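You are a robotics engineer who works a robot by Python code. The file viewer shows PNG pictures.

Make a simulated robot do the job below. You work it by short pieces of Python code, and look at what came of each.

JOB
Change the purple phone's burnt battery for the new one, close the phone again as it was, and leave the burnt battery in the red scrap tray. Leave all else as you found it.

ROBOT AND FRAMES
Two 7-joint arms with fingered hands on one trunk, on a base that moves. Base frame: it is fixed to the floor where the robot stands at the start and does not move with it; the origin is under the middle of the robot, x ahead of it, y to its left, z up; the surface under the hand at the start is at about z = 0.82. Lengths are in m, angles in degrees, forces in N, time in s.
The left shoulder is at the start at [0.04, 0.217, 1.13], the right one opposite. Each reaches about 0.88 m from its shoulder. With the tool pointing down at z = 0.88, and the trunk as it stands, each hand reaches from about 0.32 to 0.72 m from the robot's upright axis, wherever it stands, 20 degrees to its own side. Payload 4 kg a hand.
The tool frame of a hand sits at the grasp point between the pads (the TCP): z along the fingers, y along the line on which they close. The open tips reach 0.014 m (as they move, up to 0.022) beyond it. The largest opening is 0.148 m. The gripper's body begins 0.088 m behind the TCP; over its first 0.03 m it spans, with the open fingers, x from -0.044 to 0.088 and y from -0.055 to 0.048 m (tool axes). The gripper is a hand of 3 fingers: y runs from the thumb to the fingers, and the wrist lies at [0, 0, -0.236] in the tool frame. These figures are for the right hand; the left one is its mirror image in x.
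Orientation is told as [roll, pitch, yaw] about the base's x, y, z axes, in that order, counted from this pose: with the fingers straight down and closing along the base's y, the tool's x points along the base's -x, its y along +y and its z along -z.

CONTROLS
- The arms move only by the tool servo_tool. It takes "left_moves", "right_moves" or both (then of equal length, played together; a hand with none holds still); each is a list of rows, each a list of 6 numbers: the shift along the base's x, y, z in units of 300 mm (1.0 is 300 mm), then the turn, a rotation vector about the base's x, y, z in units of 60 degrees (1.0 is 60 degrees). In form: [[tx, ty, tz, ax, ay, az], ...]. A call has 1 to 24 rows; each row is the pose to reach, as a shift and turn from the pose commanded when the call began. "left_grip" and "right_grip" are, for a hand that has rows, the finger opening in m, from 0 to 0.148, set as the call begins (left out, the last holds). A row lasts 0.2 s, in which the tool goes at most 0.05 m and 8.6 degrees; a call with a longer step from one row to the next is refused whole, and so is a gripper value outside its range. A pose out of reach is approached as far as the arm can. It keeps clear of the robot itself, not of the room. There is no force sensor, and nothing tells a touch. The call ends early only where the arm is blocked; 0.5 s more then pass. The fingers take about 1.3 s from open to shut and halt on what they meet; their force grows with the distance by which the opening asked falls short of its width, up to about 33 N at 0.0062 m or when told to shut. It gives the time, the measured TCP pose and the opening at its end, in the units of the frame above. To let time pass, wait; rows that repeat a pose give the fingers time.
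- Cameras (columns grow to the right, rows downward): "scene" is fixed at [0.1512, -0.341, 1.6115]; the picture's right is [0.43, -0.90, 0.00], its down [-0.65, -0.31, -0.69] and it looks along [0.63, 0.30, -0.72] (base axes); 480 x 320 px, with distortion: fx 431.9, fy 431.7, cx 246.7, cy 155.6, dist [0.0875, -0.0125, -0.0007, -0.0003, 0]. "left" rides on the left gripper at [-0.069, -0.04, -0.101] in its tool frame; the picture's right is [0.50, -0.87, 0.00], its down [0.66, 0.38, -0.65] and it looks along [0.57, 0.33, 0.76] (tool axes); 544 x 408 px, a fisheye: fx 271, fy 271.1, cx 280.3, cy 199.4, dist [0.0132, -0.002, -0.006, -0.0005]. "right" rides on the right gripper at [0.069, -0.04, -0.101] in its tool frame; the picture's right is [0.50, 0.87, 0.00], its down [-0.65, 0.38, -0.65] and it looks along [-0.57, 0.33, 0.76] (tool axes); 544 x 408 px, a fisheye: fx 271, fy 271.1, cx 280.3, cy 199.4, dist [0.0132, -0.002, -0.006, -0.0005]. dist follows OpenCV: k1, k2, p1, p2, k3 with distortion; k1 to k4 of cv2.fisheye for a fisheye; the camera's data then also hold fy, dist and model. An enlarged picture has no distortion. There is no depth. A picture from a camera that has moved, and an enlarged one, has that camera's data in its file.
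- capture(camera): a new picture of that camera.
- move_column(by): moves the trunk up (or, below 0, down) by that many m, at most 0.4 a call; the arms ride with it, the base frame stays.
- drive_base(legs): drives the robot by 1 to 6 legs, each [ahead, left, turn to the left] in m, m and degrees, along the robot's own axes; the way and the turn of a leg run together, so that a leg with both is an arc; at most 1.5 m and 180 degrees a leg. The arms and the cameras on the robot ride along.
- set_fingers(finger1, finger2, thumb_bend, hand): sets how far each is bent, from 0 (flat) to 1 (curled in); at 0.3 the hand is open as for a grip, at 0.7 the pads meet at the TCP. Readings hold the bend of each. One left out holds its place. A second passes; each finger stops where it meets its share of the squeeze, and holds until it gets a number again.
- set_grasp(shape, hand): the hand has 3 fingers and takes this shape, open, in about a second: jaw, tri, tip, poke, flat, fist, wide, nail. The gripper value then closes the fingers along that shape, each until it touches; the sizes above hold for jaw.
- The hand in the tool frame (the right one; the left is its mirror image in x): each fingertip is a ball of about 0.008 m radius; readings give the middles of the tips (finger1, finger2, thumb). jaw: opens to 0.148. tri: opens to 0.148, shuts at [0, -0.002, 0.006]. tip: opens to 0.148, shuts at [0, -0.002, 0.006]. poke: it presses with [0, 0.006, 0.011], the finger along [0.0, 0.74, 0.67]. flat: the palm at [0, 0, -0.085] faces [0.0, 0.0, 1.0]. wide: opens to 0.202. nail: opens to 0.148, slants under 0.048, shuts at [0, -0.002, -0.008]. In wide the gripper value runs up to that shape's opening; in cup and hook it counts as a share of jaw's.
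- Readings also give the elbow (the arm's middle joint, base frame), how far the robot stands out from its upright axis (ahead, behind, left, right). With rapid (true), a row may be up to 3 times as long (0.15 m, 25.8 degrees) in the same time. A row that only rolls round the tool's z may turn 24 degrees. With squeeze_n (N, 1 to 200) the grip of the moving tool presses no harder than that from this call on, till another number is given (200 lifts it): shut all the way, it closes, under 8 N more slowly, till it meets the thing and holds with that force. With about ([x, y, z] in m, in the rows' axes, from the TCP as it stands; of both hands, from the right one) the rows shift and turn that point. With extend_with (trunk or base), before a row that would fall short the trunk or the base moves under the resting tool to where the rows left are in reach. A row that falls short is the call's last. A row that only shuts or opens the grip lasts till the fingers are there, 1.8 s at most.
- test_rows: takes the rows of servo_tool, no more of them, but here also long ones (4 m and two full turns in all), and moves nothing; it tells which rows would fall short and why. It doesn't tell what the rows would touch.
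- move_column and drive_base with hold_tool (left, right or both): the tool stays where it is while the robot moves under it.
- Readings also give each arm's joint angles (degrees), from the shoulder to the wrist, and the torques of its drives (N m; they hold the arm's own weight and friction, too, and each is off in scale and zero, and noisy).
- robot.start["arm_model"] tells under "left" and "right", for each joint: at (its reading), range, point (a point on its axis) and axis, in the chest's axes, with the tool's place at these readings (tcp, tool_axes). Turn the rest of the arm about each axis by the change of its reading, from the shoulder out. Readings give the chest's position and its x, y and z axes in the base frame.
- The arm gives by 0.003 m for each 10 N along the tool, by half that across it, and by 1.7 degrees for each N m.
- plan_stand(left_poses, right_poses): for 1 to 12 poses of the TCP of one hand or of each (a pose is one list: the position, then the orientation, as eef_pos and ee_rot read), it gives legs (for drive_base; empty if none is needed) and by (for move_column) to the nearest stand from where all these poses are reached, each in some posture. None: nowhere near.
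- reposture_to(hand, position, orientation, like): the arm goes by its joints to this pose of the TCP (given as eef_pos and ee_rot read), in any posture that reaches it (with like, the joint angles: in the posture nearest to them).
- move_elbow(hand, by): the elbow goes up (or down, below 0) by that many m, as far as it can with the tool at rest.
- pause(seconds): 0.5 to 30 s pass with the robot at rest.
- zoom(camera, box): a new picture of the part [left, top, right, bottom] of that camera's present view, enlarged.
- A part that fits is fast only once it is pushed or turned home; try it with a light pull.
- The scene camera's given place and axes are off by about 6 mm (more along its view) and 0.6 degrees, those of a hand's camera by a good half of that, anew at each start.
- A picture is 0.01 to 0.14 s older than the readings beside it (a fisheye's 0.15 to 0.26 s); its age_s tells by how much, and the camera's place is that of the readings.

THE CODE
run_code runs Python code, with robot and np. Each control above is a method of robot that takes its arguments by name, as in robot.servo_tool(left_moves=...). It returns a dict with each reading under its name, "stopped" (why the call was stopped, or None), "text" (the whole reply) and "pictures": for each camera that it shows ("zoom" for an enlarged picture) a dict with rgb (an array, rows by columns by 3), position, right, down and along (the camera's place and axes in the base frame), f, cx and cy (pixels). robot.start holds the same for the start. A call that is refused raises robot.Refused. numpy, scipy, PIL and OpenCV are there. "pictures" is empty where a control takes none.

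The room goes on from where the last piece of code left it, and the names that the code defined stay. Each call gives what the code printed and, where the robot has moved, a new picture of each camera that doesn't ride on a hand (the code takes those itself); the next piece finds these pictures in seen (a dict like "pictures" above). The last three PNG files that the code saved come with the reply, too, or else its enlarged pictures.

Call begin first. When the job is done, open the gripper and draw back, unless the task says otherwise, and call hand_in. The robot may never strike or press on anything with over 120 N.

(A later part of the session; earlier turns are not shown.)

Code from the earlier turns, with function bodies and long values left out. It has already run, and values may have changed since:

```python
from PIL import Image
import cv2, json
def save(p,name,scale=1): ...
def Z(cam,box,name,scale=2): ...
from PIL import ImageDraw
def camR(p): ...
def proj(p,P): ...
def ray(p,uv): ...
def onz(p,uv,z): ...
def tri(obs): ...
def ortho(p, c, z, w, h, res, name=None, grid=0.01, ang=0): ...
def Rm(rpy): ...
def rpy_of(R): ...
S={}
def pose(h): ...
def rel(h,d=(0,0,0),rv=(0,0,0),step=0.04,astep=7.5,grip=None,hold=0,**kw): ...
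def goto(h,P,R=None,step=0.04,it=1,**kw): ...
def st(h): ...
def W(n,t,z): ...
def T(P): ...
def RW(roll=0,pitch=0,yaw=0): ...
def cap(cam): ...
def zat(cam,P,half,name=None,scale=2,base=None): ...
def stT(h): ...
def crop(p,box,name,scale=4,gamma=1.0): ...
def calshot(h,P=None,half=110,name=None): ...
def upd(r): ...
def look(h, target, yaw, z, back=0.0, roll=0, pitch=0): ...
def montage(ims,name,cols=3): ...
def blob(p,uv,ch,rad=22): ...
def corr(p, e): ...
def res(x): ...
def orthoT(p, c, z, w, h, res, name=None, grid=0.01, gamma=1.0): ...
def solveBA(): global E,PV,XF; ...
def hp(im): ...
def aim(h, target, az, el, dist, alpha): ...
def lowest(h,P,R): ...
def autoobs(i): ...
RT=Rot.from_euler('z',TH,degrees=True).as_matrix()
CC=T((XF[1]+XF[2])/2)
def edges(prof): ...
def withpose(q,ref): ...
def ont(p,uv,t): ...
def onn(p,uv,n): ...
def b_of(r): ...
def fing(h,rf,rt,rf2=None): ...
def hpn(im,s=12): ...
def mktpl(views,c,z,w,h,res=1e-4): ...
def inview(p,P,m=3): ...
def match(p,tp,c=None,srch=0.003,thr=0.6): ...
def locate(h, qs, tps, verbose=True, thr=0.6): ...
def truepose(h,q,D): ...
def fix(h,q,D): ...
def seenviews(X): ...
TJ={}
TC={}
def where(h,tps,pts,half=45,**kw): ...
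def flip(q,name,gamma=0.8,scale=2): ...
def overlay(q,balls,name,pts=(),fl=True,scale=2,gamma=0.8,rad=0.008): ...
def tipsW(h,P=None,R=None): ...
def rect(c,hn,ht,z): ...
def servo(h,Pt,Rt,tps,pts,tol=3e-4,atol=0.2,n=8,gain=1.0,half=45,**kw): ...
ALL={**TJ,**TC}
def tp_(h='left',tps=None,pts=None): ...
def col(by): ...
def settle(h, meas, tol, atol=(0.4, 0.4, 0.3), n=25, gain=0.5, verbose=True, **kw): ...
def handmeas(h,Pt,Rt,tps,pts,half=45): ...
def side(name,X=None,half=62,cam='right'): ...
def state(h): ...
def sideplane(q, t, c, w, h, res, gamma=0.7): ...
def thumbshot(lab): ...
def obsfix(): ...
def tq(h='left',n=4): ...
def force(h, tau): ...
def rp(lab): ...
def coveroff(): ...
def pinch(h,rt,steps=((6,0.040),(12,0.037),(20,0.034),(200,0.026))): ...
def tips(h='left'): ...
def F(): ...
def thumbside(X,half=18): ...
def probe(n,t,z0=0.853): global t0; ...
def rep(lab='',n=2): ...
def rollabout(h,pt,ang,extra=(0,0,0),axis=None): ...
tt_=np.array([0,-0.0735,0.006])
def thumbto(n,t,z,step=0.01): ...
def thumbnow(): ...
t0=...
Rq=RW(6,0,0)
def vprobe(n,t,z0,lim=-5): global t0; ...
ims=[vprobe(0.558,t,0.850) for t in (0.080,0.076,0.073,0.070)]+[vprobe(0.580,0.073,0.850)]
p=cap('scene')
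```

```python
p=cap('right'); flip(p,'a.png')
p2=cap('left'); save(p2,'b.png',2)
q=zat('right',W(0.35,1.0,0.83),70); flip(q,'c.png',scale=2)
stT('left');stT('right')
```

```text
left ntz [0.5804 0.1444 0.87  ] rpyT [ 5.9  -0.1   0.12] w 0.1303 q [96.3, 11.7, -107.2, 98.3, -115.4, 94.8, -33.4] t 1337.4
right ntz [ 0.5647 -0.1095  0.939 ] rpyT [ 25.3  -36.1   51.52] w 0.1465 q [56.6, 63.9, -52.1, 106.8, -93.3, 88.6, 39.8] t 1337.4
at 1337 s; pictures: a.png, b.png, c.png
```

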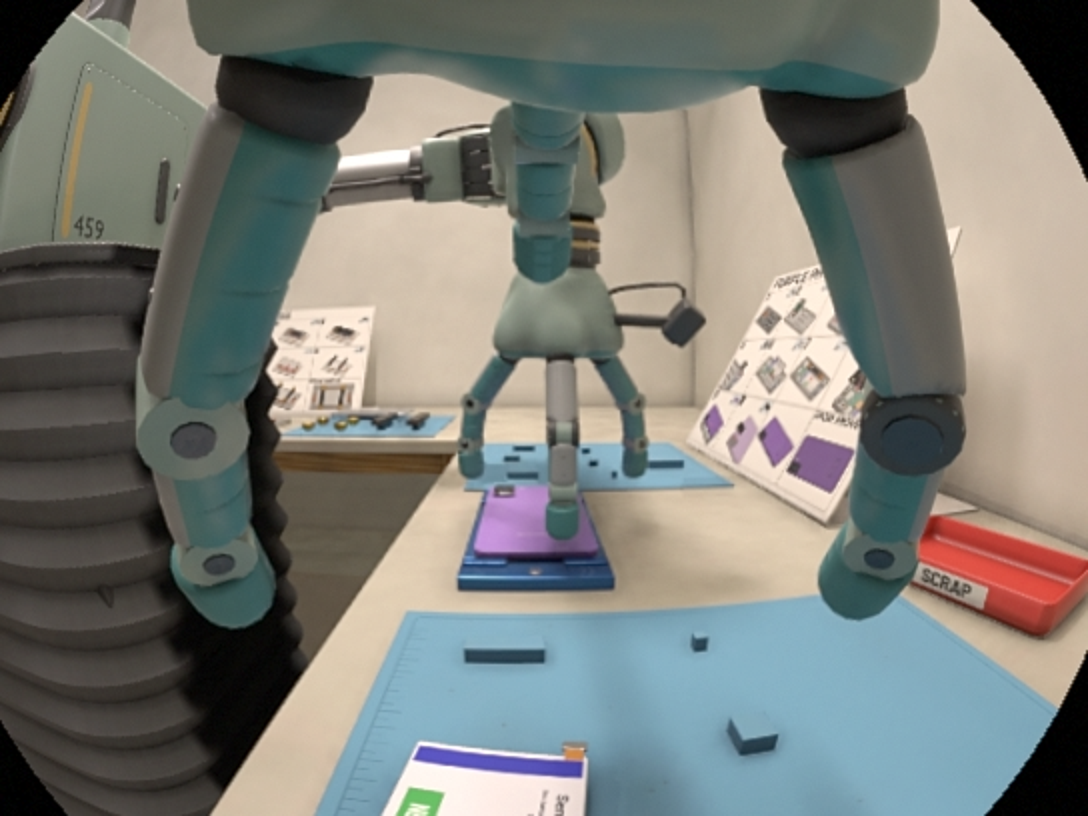

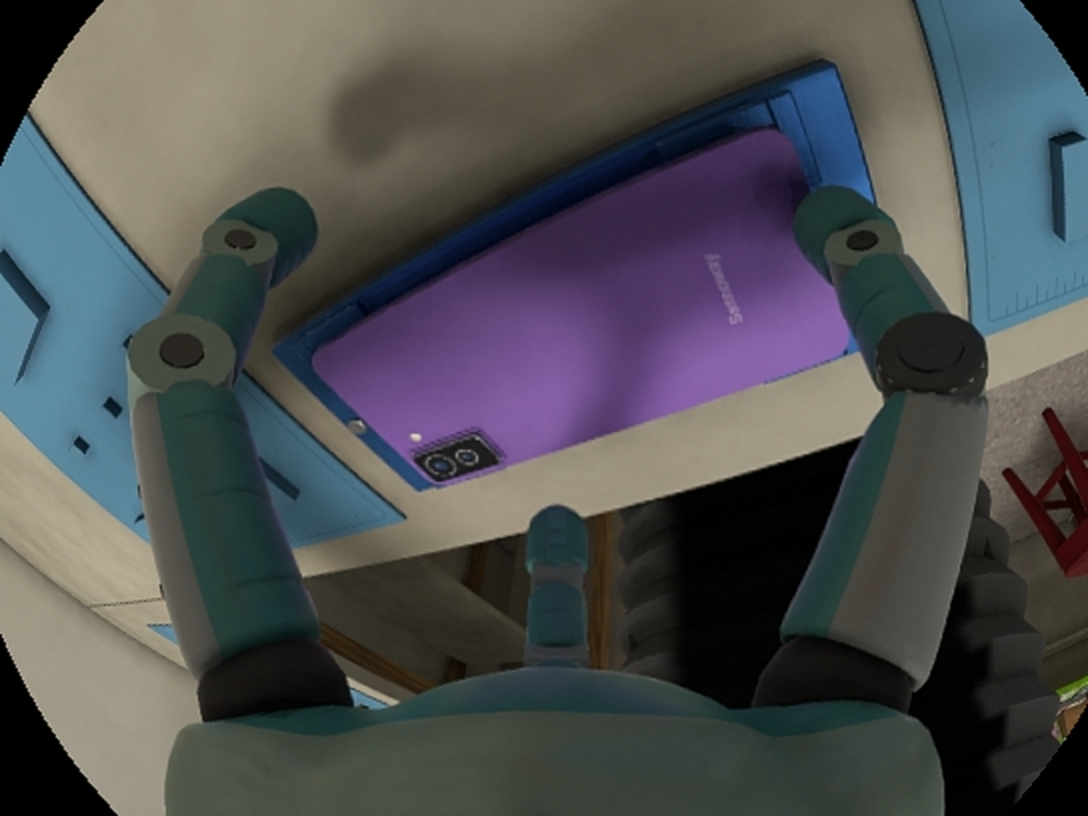

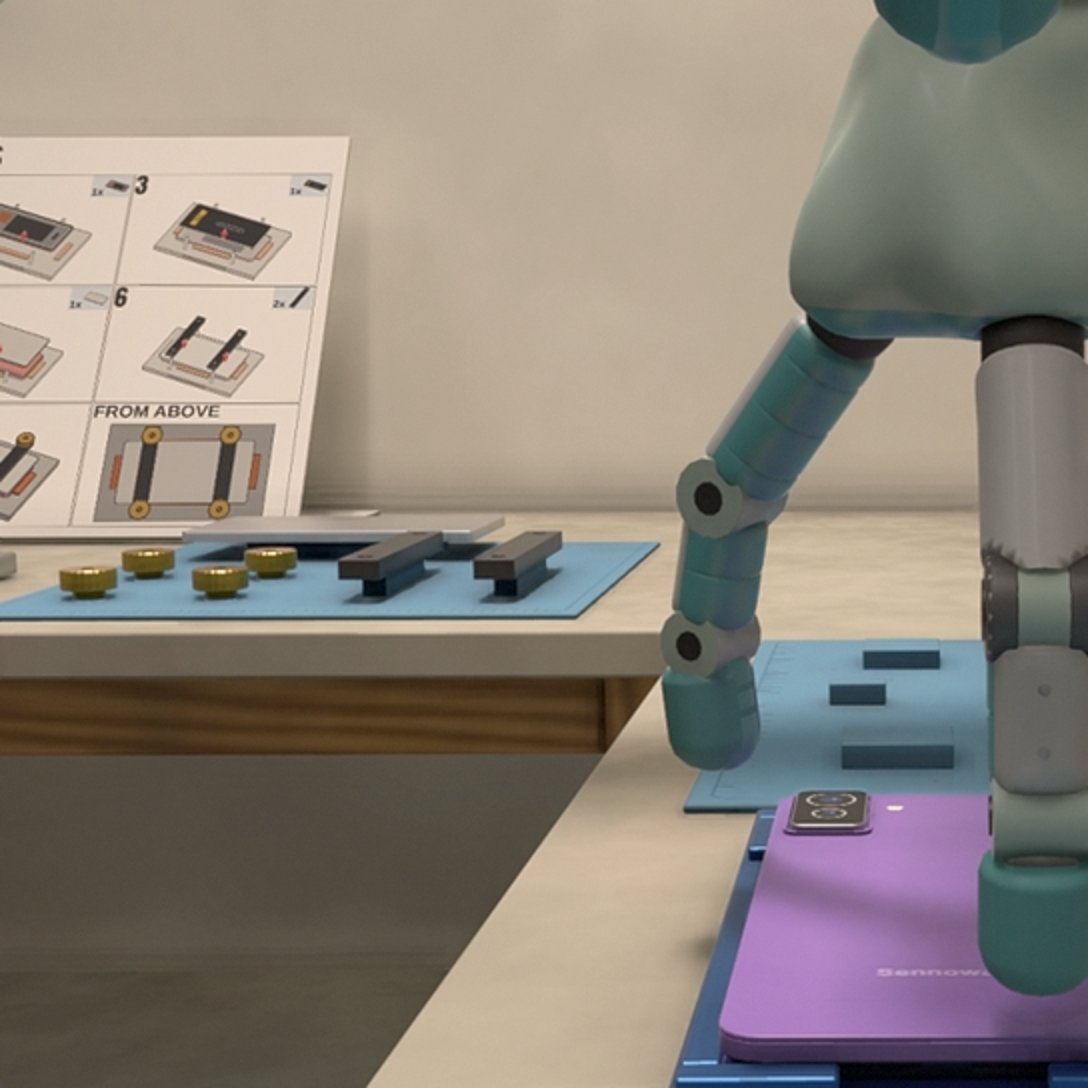

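```python
rel('left',(0,0,0.03),grip=0.148)
Rq=RW(0,0,90)
goto('left',W(0.5340,0.1535,0.885),Rq,hold=2)
goto('left',W(0.5340,0.1535,0.852),Rq,step=0.01,hold=2)
upd(robot.pause(seconds=0.5))
stT('left'); tips()
P,R,o=coveroff(); print((T(P)*1000).round(2),rpy_of(RT.T@R).round(2),o)
print((np.array([T(x) for x in tipsW('left',P,R)])*1000).round(2))
pR=cap('right')
qb=zat('right',W(CC[0],0.100,0.836),45,base=pR); flip(qb,'a.png',gamma=0.6)
print(qb['rgb'].shape, (T(np.array(pR['position']))*1000).round(1))
save(cap('left'),'b.png',2)
```

```text
left ntz [0.5345 0.1519 0.8514] rpyT [-0.2  -0.2  89.92] w 0.1477 q [84.2, 19.2, -94.5, 111.5, -130.5, 104.2, 59.6] t 1343.3
jaw [[-71.4, 41.0, 5.5], [71.5, 41.1, 5.9], [-0.9, -81.9, 6.8]] r [82.3 82.5 81.9] [0.3, 0.3, 0.3] 0.1477
[534.55 151.87 851.4 ] [-0.2  -0.2  89.92] {'flash': array([0.29, 0.87]), 'logo': array([ 0.71, -0.23])}
[[493.67 223.35 846.01]
 [493.36  80.45 845.11]
 [616.47 152.67 844.89]]
(544, 544, 3) [ 564.5 -237.7  958.3]
at 1343 s; pictures: scene, a.png, b.png
```

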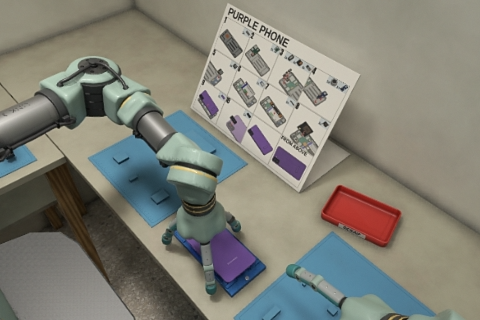

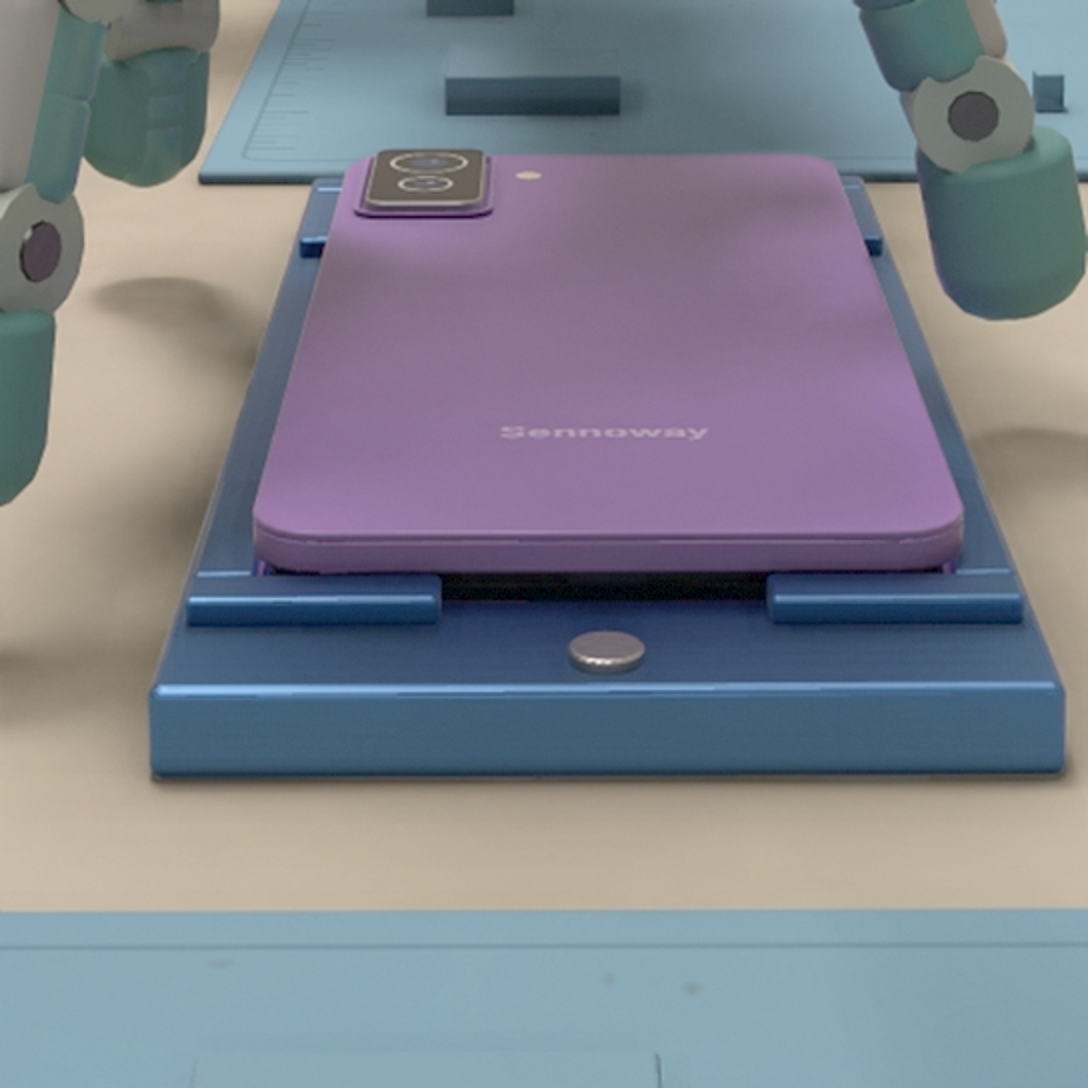

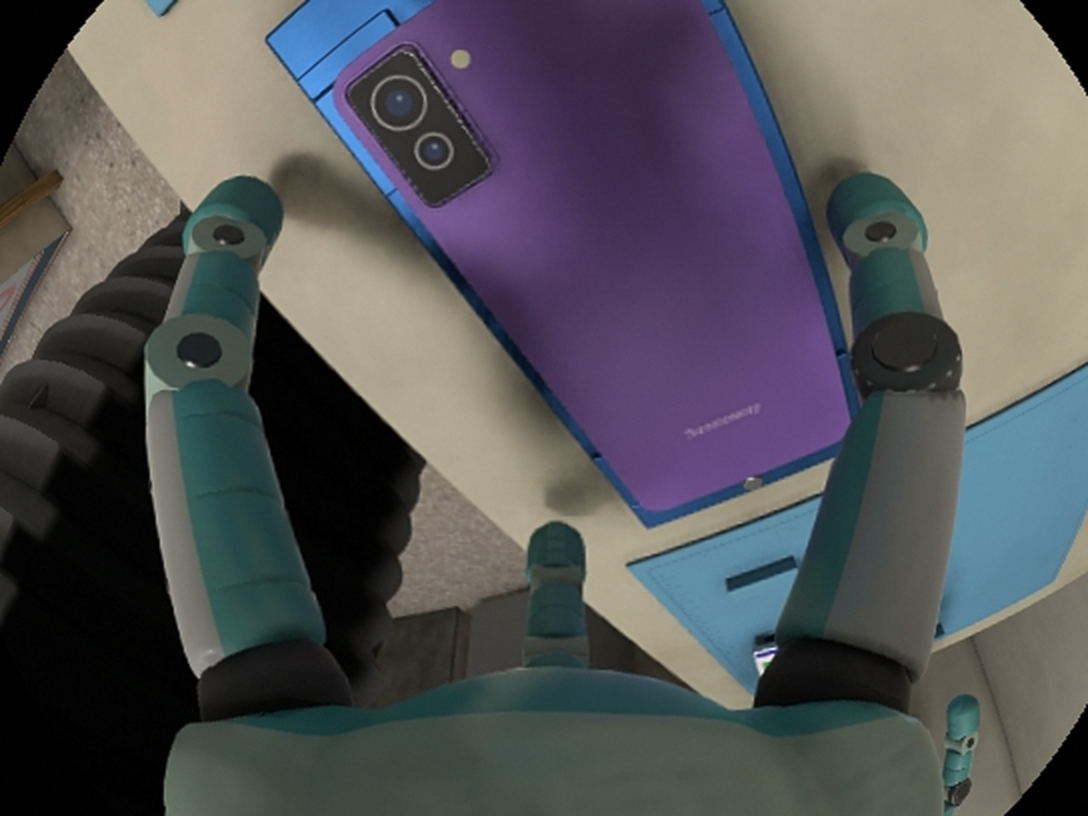

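```python
u,v=proj(pR,W(CC[0]+0.006,0.100,0.838)); SB=[float(u-48),float(v-48),float(u+48),float(v+48)]
def sv():
    q=robot.zoom(camera='right',box=SB)['pictures']['zoom']; return q,np.ascontiguousarray(np.asarray(q['rgb'])[::-1,::-1]).astype(np.uint8)
q0,im0=sv()
def fpx(q,X):
    u,v=proj(q,X); return 543-u,543-v
qc=corr(q0,E['right'])
SP={'nearC':(W(0.5290,0.0725,0.8375),(22,16)),'farC':(W(0.5985,0.0725,0.8375),(22,16)),'lens':(W(0.538,0.214,0.8405),(34,18)),'logo':(W(0.5635,0.1045,0.8392),(55,10)),'jigN':(W(0.521,0.051,0.826),(20,26)),'jigF':(W(0.606,0.051,0.826),(20,26)),'screw':(W(0.5635,0.0569,0.8315),(26,16))}
def gray(im): return cv2.GaussianBlur(((im/255.)**0.6).astype(np.float32),(0,0),1.0)
def trk(im,ref,c,hw,s=45):
    x,y=int(round(c[0])),int(round(c[1])); t=ref[y-hw[1]:y+hw[1]+1,x-hw[0]:x+hw[0]+1]
    x0=max(0,x-hw[0]-s); y0=max(0,y-hw[1]-s); w=im[y0:y+hw[1]+s+1,x0:x+hw[0]+s+1]
    r=cv2.matchTemplate(w,t,cv2.TM_CCOEFF_NORMED); _,mx,_,(i,j)=cv2.minMaxLoc(r)
    def sp(a,b,c): 
        d=a-2*b+c; return 0 if d==0 else 0.5*(a-c)/d
    di=sp(r[j,i-1],r[j,i],r[j,i+1]) if 0<i<r.shape[1]-1 else 0; dj=sp(r[j-1,i],r[j,i],r[j+1,i]) if 0<j<r.shape[0]-1 else 0
    return np.array([x0+i+di+hw[0]-x,y0+j+dj+hw[1]-y]),mx
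g0=gray(im0)
def strack():
    q,im=sv(); g=gray(im); o={}
    for k,(X,hw) in SP.items():
        d,m=trk(g,g0,fpx(qc,X),hw); o[k]=(d,m,np.linalg.norm(X-qc['position'])/qc['f']*1000)
    ref=(o['jigN'][0]+o['jigF'][0]+o['screw'][0])/3
    return im,{k:((d-ref)*s*np.array([1,-1])).round(2).tolist()+([round(m,2)] if m<0.9 else []) for k,(d,m,s) in o.items() if k in('nearC','farC','lens','logo')}
I=Image.fromarray(((im0/255.)**0.6*255).astype(np.uint8)).resize((1088,1088)); D_=ImageDraw.Draw(I)
for k,(X,hw) in SP.items():
    x,y=fpx(qc,X); D_.rectangle([2*(x-hw[0]),2*(y-hw[1]),2*(x+hw[0]),2*(y+hw[1])],outline=(255,255,0))
I.save('a.png')
print(strack()[1])
print(XF, TJ.keys(), TC.keys())
```

```text
{'nearC': [0.01, 0.01], 'farC': [0.01, 0.01], 'lens': [0.02, 0.01], 'logo': [0.02, -0.0]}
[[ 0.5969  0.0021  0.8392]
 [ 0.6161  0.0238  0.8315]
 [ 0.5446 -0.1556  0.8315]
 [ 0.5613 -0.1137  0.8392]] dict_keys(['SL', 'SR']) dict_keys(['flash', 'logo'])
at 1343 s; pictures: a.png
```

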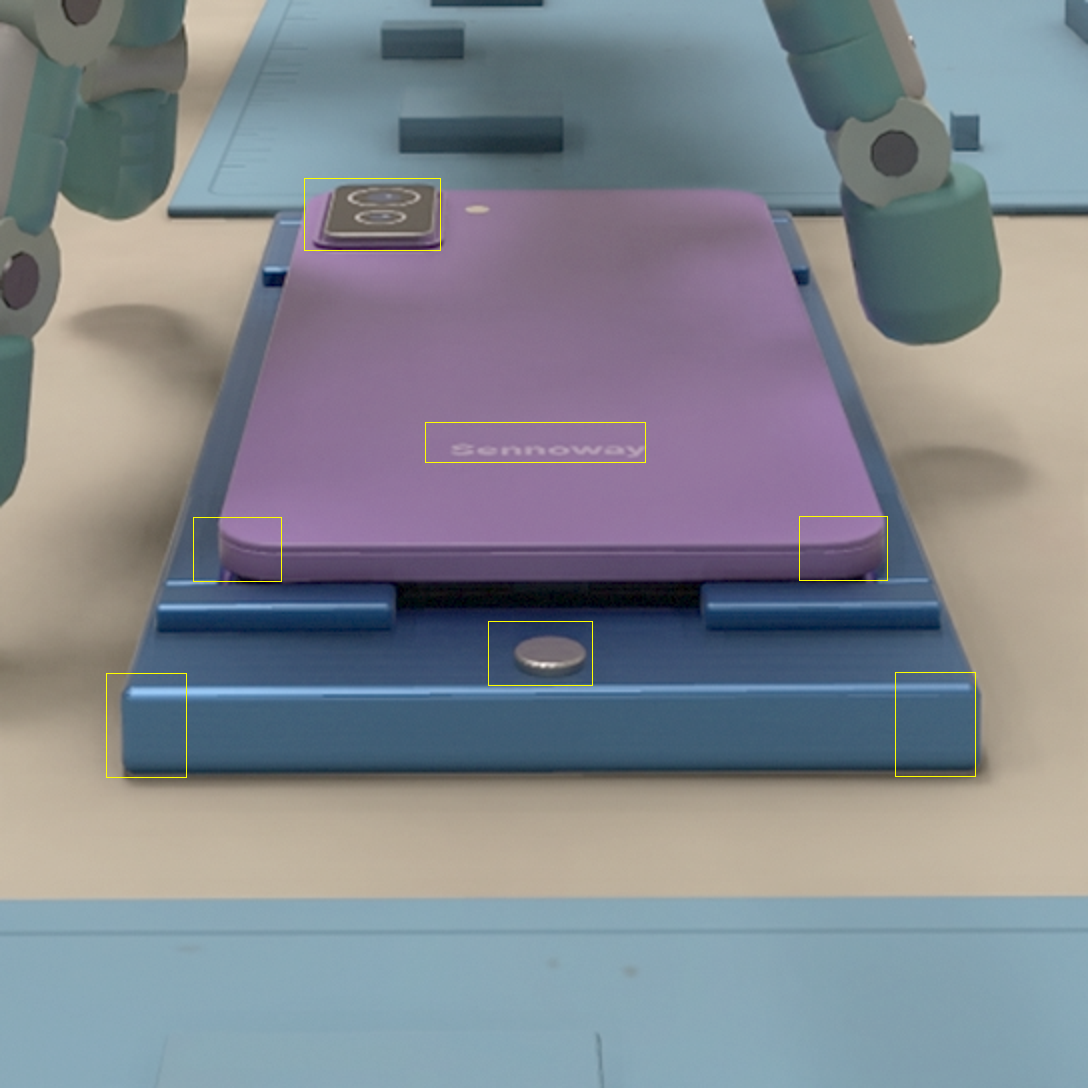

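```python
goto('left',W(0.5325,0.1535,0.8442),Rq,step=0.003,hold=2); upd(robot.pause(seconds=0.5))
goto('left',W(0.5315,0.1535,0.8440),Rq,step=0.003,hold=2); upd(robot.pause(seconds=0.5))
t0=tq('left',4).mean(0)
def ballT(h='left',i=2): return T(tipsW(h)[i])*1000
q1,im1=sv(); g1=gray(im1)
b0=ballT(); print('ball',b0.round(2))
Xb=W(*(b0/1000)); cb=np.array(fpx(qc,Xb))+np.array([5,0]); sb=np.linalg.norm(Xb-qc['position'])/qc['f']*1000
def thumbtrk(im):
    g=gray(im)
    d,m=trk(g,g1,cb+np.array([14,-22]),(30,28)); return (d*sb*np.array([1,-1])).round(2),round(m,2)
LOG=[]
def step(d,lab='',**kw):
    if d is not None: rel('left',W(*np.array(d)/1000),step=0.003,hold=2,**kw)
    f=[]
    for i in range(2): upd(robot.pause(seconds=0.5)); f.append(F())
    im,o=strack(); th=thumbtrk(im)
    print(lab,d,'ball',ballT().round(1),'vis',th[0],th[1],'F',np.mean(f,0).round(1),o)
    LOG.append(im); return im
for k in range(7): step((-0.8,0,0))
I=Image.fromarray(((LOG[-1]/255.)**0.6*255).astype(np.uint8)).resize((1088,1088),Image.BICUBIC); I.save('a.png')
```

```text
ball [613.11 154.71 837.9 ]
 (-0.8, 0, 0) ball [613.6 154.9 839. ] vis [-0.62  0.24] 1.0 F [-0.   0.2 -0.4] {'nearC': [-0.01, 0.02], 'farC': [0.03, 0.02], 'lens': [0.02, 0.02], 'logo': [0.01, -0.01]}
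 (-0.8, 0, 0) ball [613.3 155.4 839.8] vis [-1.08  1.27] 1.0 F [ 0.   0.2 -0.2] {'nearC': [-0.01, 0.03], 'farC': [0.02, 0.02], 'lens': [0.01, 0.02], 'logo': [0.01, -0.01]}
 (-0.8, 0, 0) ball [611.7 154.2 837.7] vis [-2.18  0.9 ] 0.99 F [0.2 0.3 0.6] {'nearC': [-0.02, 0.03], 'farC': [0.02, 0.02], 'lens': [0.02, 0.02], 'logo': [0.01, -0.01]}
 (-0.8, 0, 0) ball [610.4 152.4 838.9] vis [-3.22  0.69] 1.0 F [-0.2 -0.1  0.1] {'nearC': [-0.03, 0.02], 'farC': [0.0, 0.03], 'lens': [0.01, 0.03], 'logo': [0.0, -0.01]}
 (-0.8, 0, 0) ball [610.2 154.8 841. ] vis [-3.58  1.93] 0.91 F [-0.4 -0.   0.2] {'nearC': [-0.19, 0.01], 'farC': [-0.23, 0.06], 'lens': [-0.37, 0.02], 'logo': [-0.26, 0.01]}
 (-0.8, 0, 0) ball [608.4 156.4 840.1] vis [-4.07  1.37] 0.98 F [-0.6  0.3 -0.7] {'nearC': [-0.22, 0.01], 'farC': [-0.26, 0.06], 'lens': [-0.39, 0.02], 'logo': [-0.28, 0.02]}
 (-0.8, 0, 0) ball [609.8 154.4 839.7] vis [-5.02  1.06] 0.97 F [-1.3 -0.   0.2] {'nearC': [-0.84, 0.04], 'farC': [-0.85, 0.05], 'lens': [-0.88, 0.02], 'logo': [-0.9, 0.01]}
at 1360 s; pictures: scene, a.png
```

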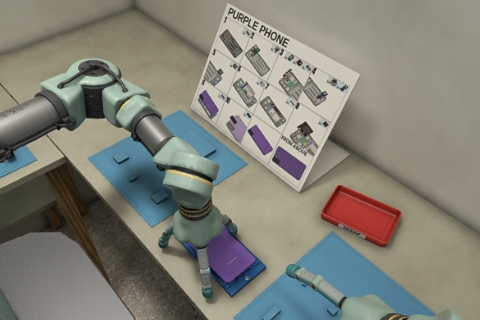

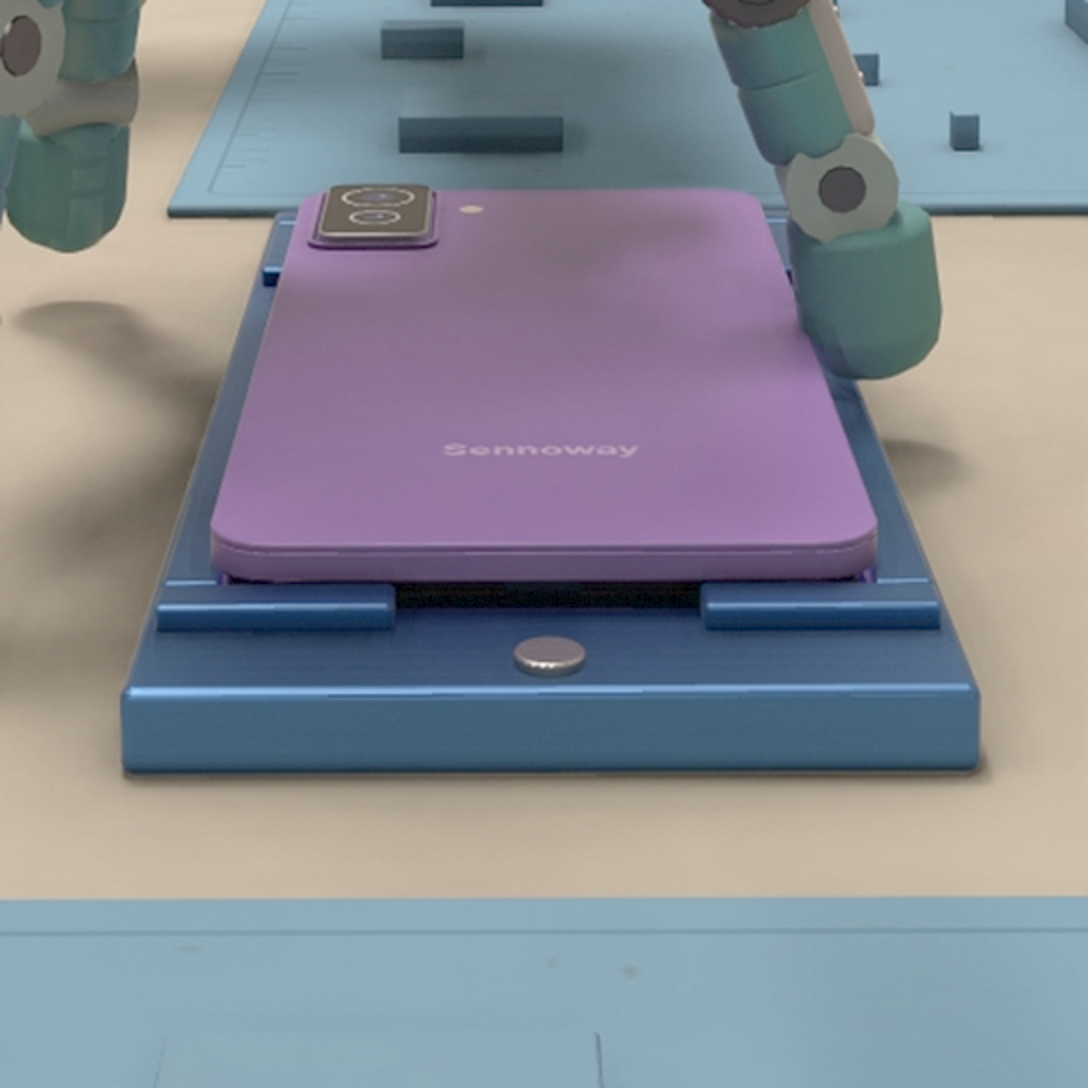

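```python
step((0.8,0,0))
step((0,0,-0.8))
step((0,0,-0.5))
for k in range(5): 
    step((-0.7,0,0))
    if F()[0]<-7: break
I=Image.fromarray(((LOG[-1]/255.)**0.6*255).astype(np.uint8)).resize((1088,1088),Image.BICUBIC); I.save('a.png')
```

```text
(0.8, 0, 0) ball [610.2 154.1 839.7] vis [-4.92  0.23] 0.99 F [-0.6  0.3 -0.9] {'nearC': [-0.83, 0.04], 'farC': [-0.87, 0.03], 'lens': [-0.91, 0.01], 'logo': [-0.91, 0.01]}
 (0, 0, -0.8) ball [610.2 154.1 839.5] vis [-4.64  0.76] 0.97 F [-0.8  0.  -0.5] {'nearC': [-0.83, 0.05], 'farC': [-0.86, 0.04], 'lens': [-0.9, 0.02], 'logo': [-0.9, 0.01]}
 (0, 0, -0.5) ball [610.5 154.4 838.1] vis [-4.65  0.13] 0.97 F [-0.8  0.3 -0.5] {'nearC': [-0.84, 0.05], 'farC': [-0.83, 0.03], 'lens': [-0.89, 0.02], 'logo': [-0.9, 0.01]}
 (-0.7, 0, 0) ball [610.4 154.3 838.1] vis [-4.68 -0.1 ] 0.99 F [-0.8  0.1 -0.1] {'nearC': [-0.84, 0.05], 'farC': [-0.84, 0.03], 'lens': [-0.89, 0.02], 'logo': [-0.9, 0.01]}
 (-0.7, 0, 0) ball [610.2 154.2 838.4] vis [-5.27 -0.04] 0.98 F [-1.7 -0.1 -0.6] {'nearC': [-0.84, 0.03], 'farC': [-0.85, 0.05], 'lens': [-0.87, 0.02], 'logo': [-0.9, 0.02]}
 (-0.7, 0, 0) ball [608.3 154.8 838.1] vis [-5.38  0.04] 0.97 F [-2.3 -0.1  0.1] {'nearC': [-0.83, 0.03], 'farC': [-0.89, 0.06], 'lens': [-0.88, 0.01], 'logo': [-0.91, 0.02]}
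 (-0.7, 0, 0) ball [609.9 154.3 838.3] vis [-5.97  0.07] 0.99 F [-3.3  0.1 -0.3] {'nearC': [-0.84, 0.02], 'farC': [-0.89, 0.06], 'lens': [-0.86, 0.01], 'logo': [-0.9, 0.02]}
 (-0.7, 0, 0) ball [609.7 154.5 838.5] vis [-6.3   0.49] 0.98 F [-4.5  0.5 -1.1] {'nearC': [-0.73, -0.02], 'farC': [-0.78, 0.06], 'lens': [-0.82, -0.09], 'logo': [-0.88, -0.02]}
at 1375 s; pictures: scene, a.png
```

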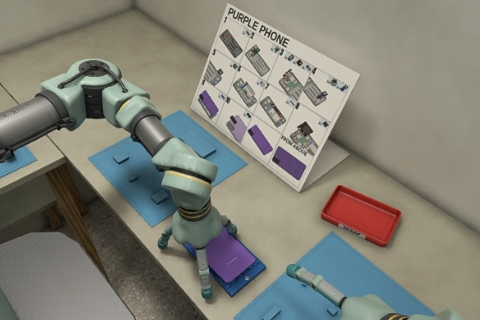

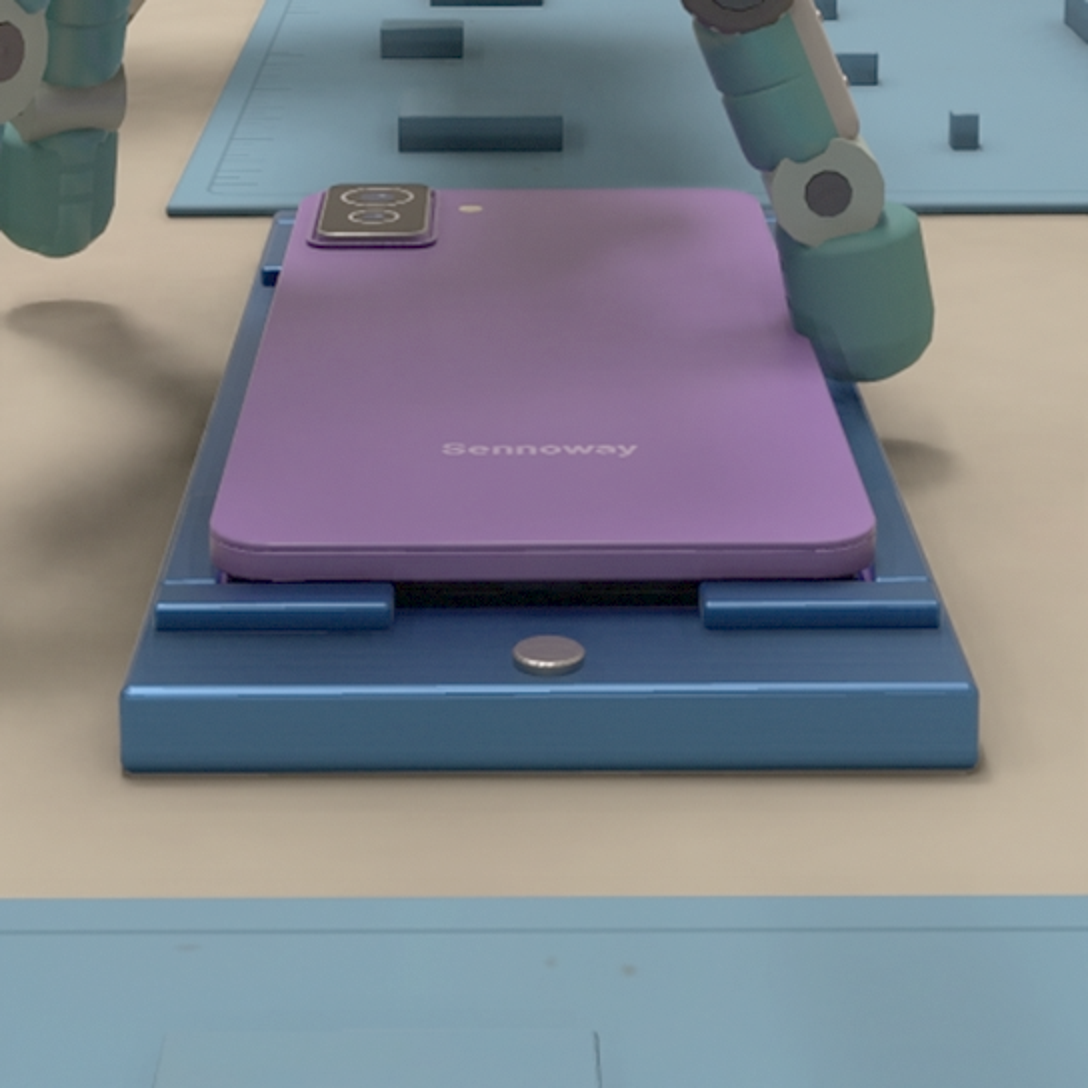

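```python
for k in range(4): 
    step((0,0,0.9))
I=Image.fromarray(((LOG[-1]/255.)**0.6*255).astype(np.uint8)).resize((1088,1088),Image.BICUBIC); I.save('a.png')
```

```text
(0, 0, 0.9) ball [607.5 154.  837.7] vis [-6.48  0.92] 0.99 F [-4.7  0.3  0. ] {'nearC': [-0.9, 0.0], 'farC': [-0.82, 0.04], 'lens': [-0.82, -0.11], 'logo': [-0.89, 0.0]}
 (0, 0, 0.9) ball [608.5 154.3 841.4] vis [-6.49  1.68] 0.99 F [-4.1  0.4  0. ] {'nearC': [-0.76, -0.01], 'farC': [-0.79, 0.06], 'lens': [-0.86, -0.09], 'logo': [-0.9, -0.02]}
 (0, 0, 0.9) ball [606.5 154.2 841. ] vis [-6.68  2.58] 0.97 F [-3.8 -0.1 -0.9] {'nearC': [-0.8, 0.01], 'farC': [-0.9, 0.06], 'lens': [-0.85, -0.01], 'logo': [-0.89, 0.01]}
 (0, 0, 0.9) ball [606.1 154.6 842.2] vis [-7.05  3.1 ] 0.88 F [-3.3 -0.  -1.2] {'nearC': [-0.82, 0.03], 'farC': [-0.89, 0.05], 'lens': [-0.88, 0.01], 'logo': [-0.91, 0.02]}
at 1382 s; pictures: scene, a.png
```

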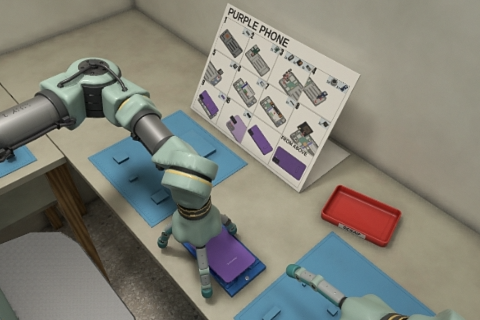

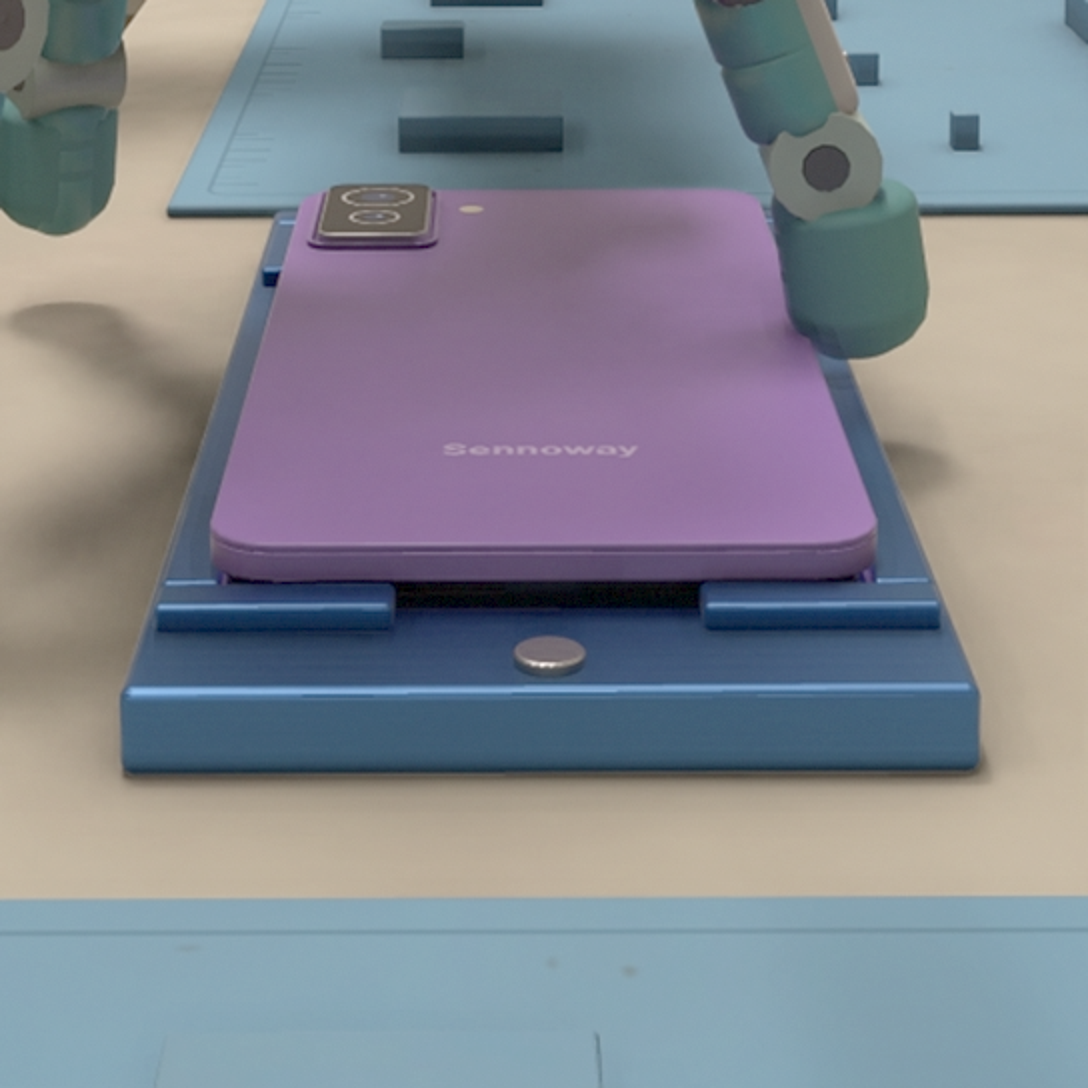

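```python
rel('left',W(0.004,0,0.002),step=0.003,hold=2)
goto('left',W(0.5410,0.1535,0.8460),Rq,step=0.004,hold=2); upd(robot.pause(seconds=0.5))
P,R,D,p,qs=where('left',ALL,XF)
print(strack()[1])
montage([np.asarray(q['rgb']) for q in qs],'a.png',cols=3)
print({k:v['c'] for k,v in ALL.items()})
```

```text
locate left [('flash', 0.93), ('logo', 0.92)] rms mm 0.009
true [542.62 154.83 845.46] [-0.07  0.28 90.18] read [541.1 154.  846. ]
{'nearC': [-0.73, -0.02], 'farC': [-0.89, -0.0], 'lens': [-0.95, 0.02], 'logo': [-0.89, 0.01]}
{'SL': array([0.5635, 0.2501, 0.8315]), 'SR': array([0.5635, 0.0569, 0.8315]), 'flash': array([0.5537, 0.2229, 0.8392]), 'logo': array([0.5635, 0.1021, 0.8392])}
at 1385 s; pictures: scene, a.png
```

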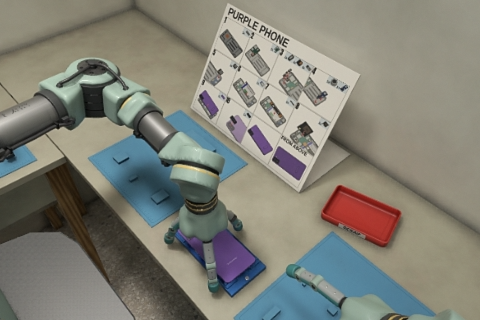

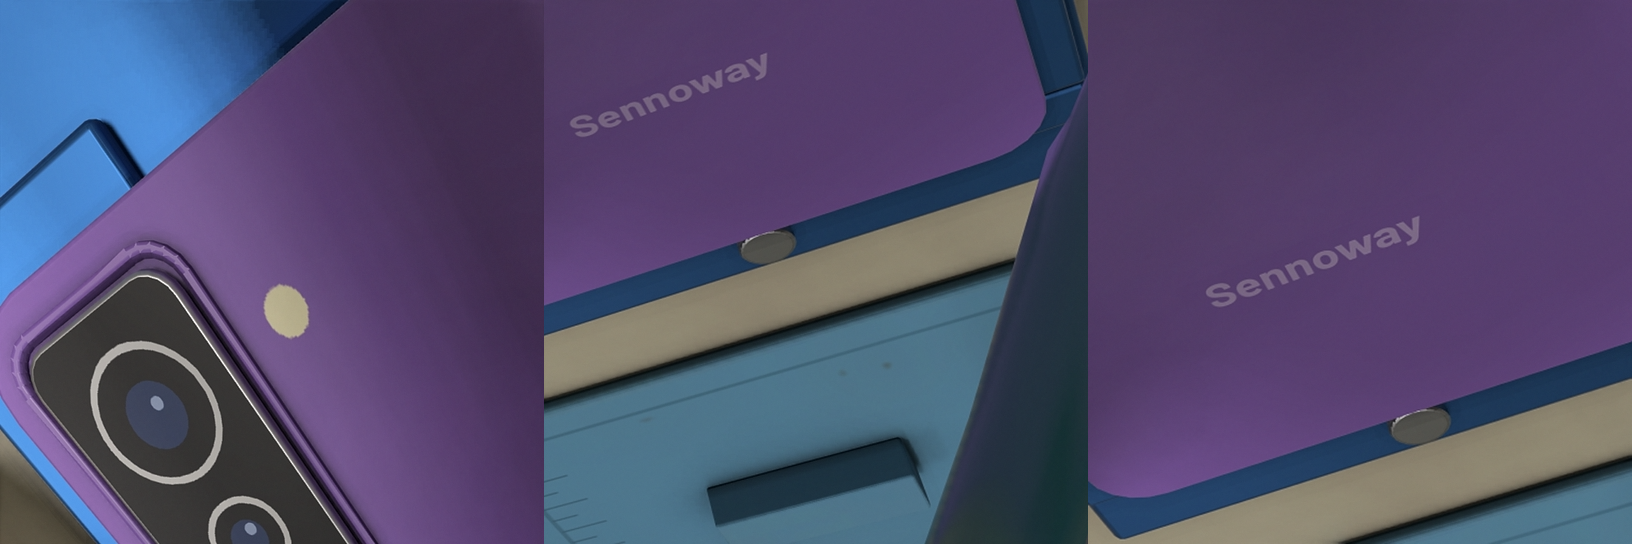

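```python
XF2=[XF[0],XF[3]]
ok,ex=settle('left',handmeas('left',W(0.5420,0.1535,0.8437),Rq,TC,XF2),np.array([0.0008,0.001,0.0003]),atol=(0.4,0.3,0.6),gain=0.4,n=20)
t0=tq('left',3).mean(0)
def st(lab=''):
    im,o=strack(); LOG.append(im)
    tt=np.array(S['left_fingertips'])*1000
    print(lab,'t',S['time'],'tcp',(T(pose('left')[0])*1000).round(1),'tips',tt.round(1).tolist(),'r',np.hypot(tt[:,0],tt[:,1]).round(1),'w',S['left_grip_width'],'F',F().round(1),'\n     ',o)
    return im
def grip(h,w,rows=1,**kw):
    return upd(robot.servo_tool(**{h+'_moves':[[0]*6]*rows,h+'_grip':float(w)},**kw))
def show(ims,name='a.png',cols=3,g=0.6,box=None,scale=1):
    o=[]
    for im in ims:
        a=((im/255.)**g*255).astype(np.uint8)
        if box: a=a[box[1]:box[3],box[0]:box[2]]
        if scale!=1: a=cv2.resize(a,None,fx=scale,fy=scale,interpolation=cv2.INTER_CUBIC)
        o.append(a)
    montage(o,name,cols)
LOG=[]
st('open')
grip('left',0.128,squeeze_n=6); st('128')
grip('left',0.110); st('110')
grip('left',0.095); st('95')
grip('left',0.080); st('80')
upd(robot.pause(seconds=1)); st('wait')
show(LOG[-4:],cols=2,box=(0,60,544,360))
save(cap('left'),'b.png',2)
```

```text
0 err [-0.62 -1.33 -1.76] [ 0.28  0.07 -0.18] 
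15 err [-0.6   0.36 -0.19] [ 0.09  0.17 -0.18] OK
open t 1404.8 tcp [541.5 153.6 843.4] tips [[-71.4, 41.0, 5.5], [71.5, 41.1, 5.9], [0.2, -82.0, 5.5]] r [82.3 82.5 82. ] w 0.1478 F [ 0.1 -0.  -0.3] 
      {'nearC': [-0.75, -0.02], 'farC': [-0.87, -0.01], 'lens': [-0.94, 0.02], 'logo': [-0.89, 0.0]}
128 t 1406.2 tcp [541.5 153.6 843.4] tips [[-60.7, 34.7, 7.1], [60.3, 34.9, 5.9], [-0.6, -71.0, 6.3]] r [69.9 69.7 71. ] w 0.1262 F [-0.2 -0.1  0.7] 
      {'nearC': [-0.72, -0.04], 'farC': [-0.93, -0.02], 'lens': [-0.95, 0.02], 'logo': [-0.9, 0.01]}
110 t 1408.0 tcp [542.  153.7 843.5] tips [[-54.8, 31.4, 6.3], [55.4, 31.6, 5.7], [0.4, -65.5, 6.6]] r [63.2 63.8 65.5] w 0.109 F [-3.  -0.3  0.3] 
      {'nearC': [-0.63, -0.09], 'farC': [-0.91, -0.0], 'lens': [-0.85, -0.04], 'logo': [-0.87, -0.0]}
95 t 1409.7 tcp [545.4 153.2 843.5] tips [[-49.0, 29.5, 6.3], [48.2, 29.8, 5.7], [0.1, -62.9, 6.0]] r [57.2 56.7 62.9] w 0.099 F [-6.3 -0.2  1.1] 
      {'nearC': [-0.56, -0.17], 'farC': [-0.86, -0.0], 'lens': [-0.77, -0.13], 'logo': [-0.85, 0.01]}
80 t 1412.7 tcp [541.  152.7 844.5] tips [[-43.8, 27.0, 6.4], [40.7, 26.8, 5.5], [-0.2, -65.8, 4.6]] r [51.5 48.7 65.8] w 0.0924 F [-2.4  0.1  0.1] 
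      {'nearC': [-0.74, -0.1], 'farC': [-0.99, -0.02], 'lens': [-0.97, -0.02], 'logo': [-0.97, -0.01]}
wait t 1413.9 tcp [540.9 152.7 844.3] tips [[-43.8, 27.0, 6.4], [40.7, 26.8, 5.5], [-0.2, -65.8, 4.6]] r [51.5 48.7 65.8] w 0.0924 F [-2.1  0.2  1.4] 
      {'nearC': [-0.71, -0.1], 'farC': [-1.0, -0.02], 'lens': [-0.96, -0.02], 'logo': [-0.96, -0.0]}
at 1414 s; pictures: scene, a.png, b.png
```

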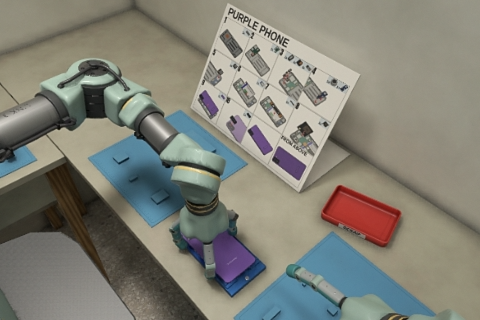

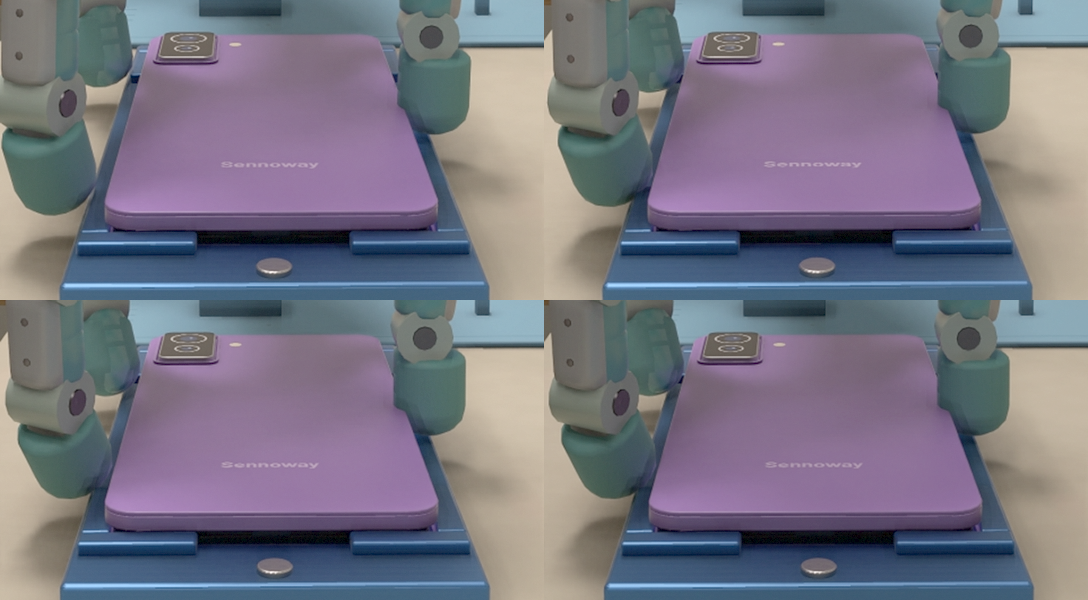

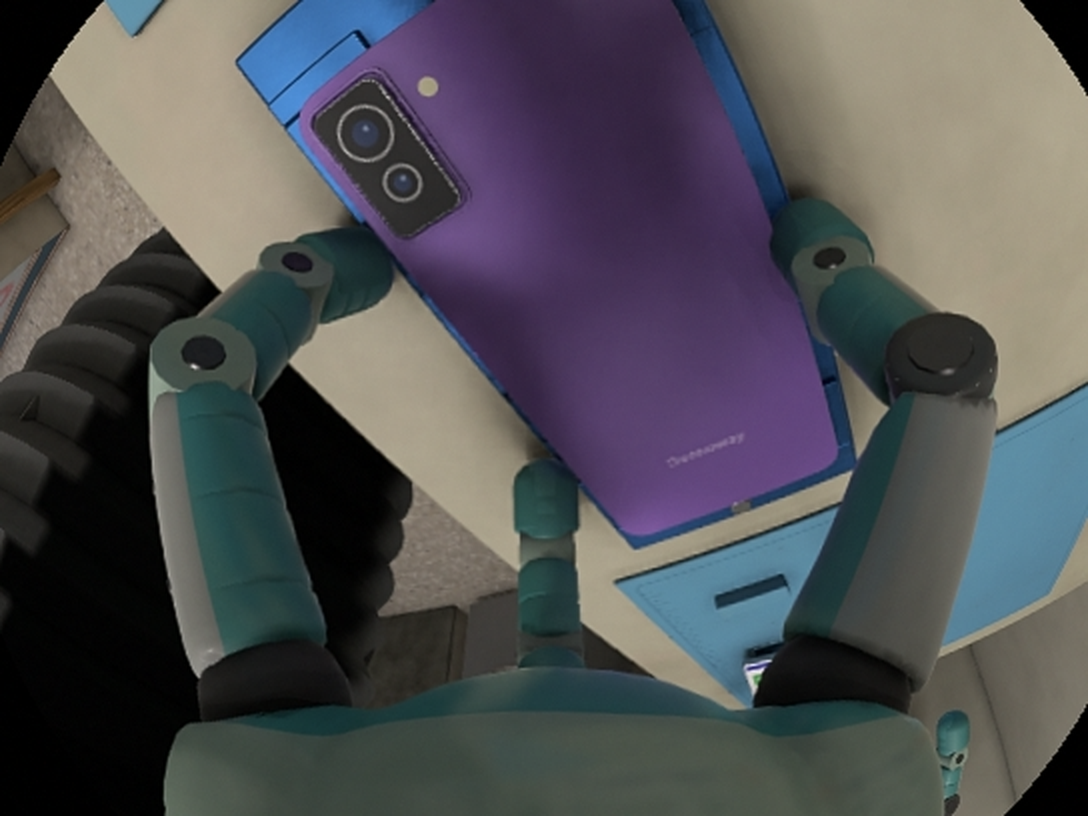

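```python
P,R,D,p,qs=where('left',TC,XF2)
print((np.array([T(x) for x in tipsW('left',P,R)])*1000).round(2))
q=zat('right',W(0.607,0.1535,0.841),22); a=np.asarray(q['rgb'])[::-1,::-1]
q=zat('right',W(0.518,0.112,0.841),22); b=np.asarray(q['rgb'])[::-1,::-1]
show([b,a],cols=2)
```

```text
locate left [('flash', 0.93), ('logo', 0.92)] rms mm 0.021
true [541.21 152.55 844.95] [ 0.14  0.21 89.82] read [540.9 152.7 844.3]
[[514.33 196.41 838.46]
 [514.27 111.92 839.67]
 [607.   152.53 840.2 ]]
at 1414 s; pictures: a.png
```

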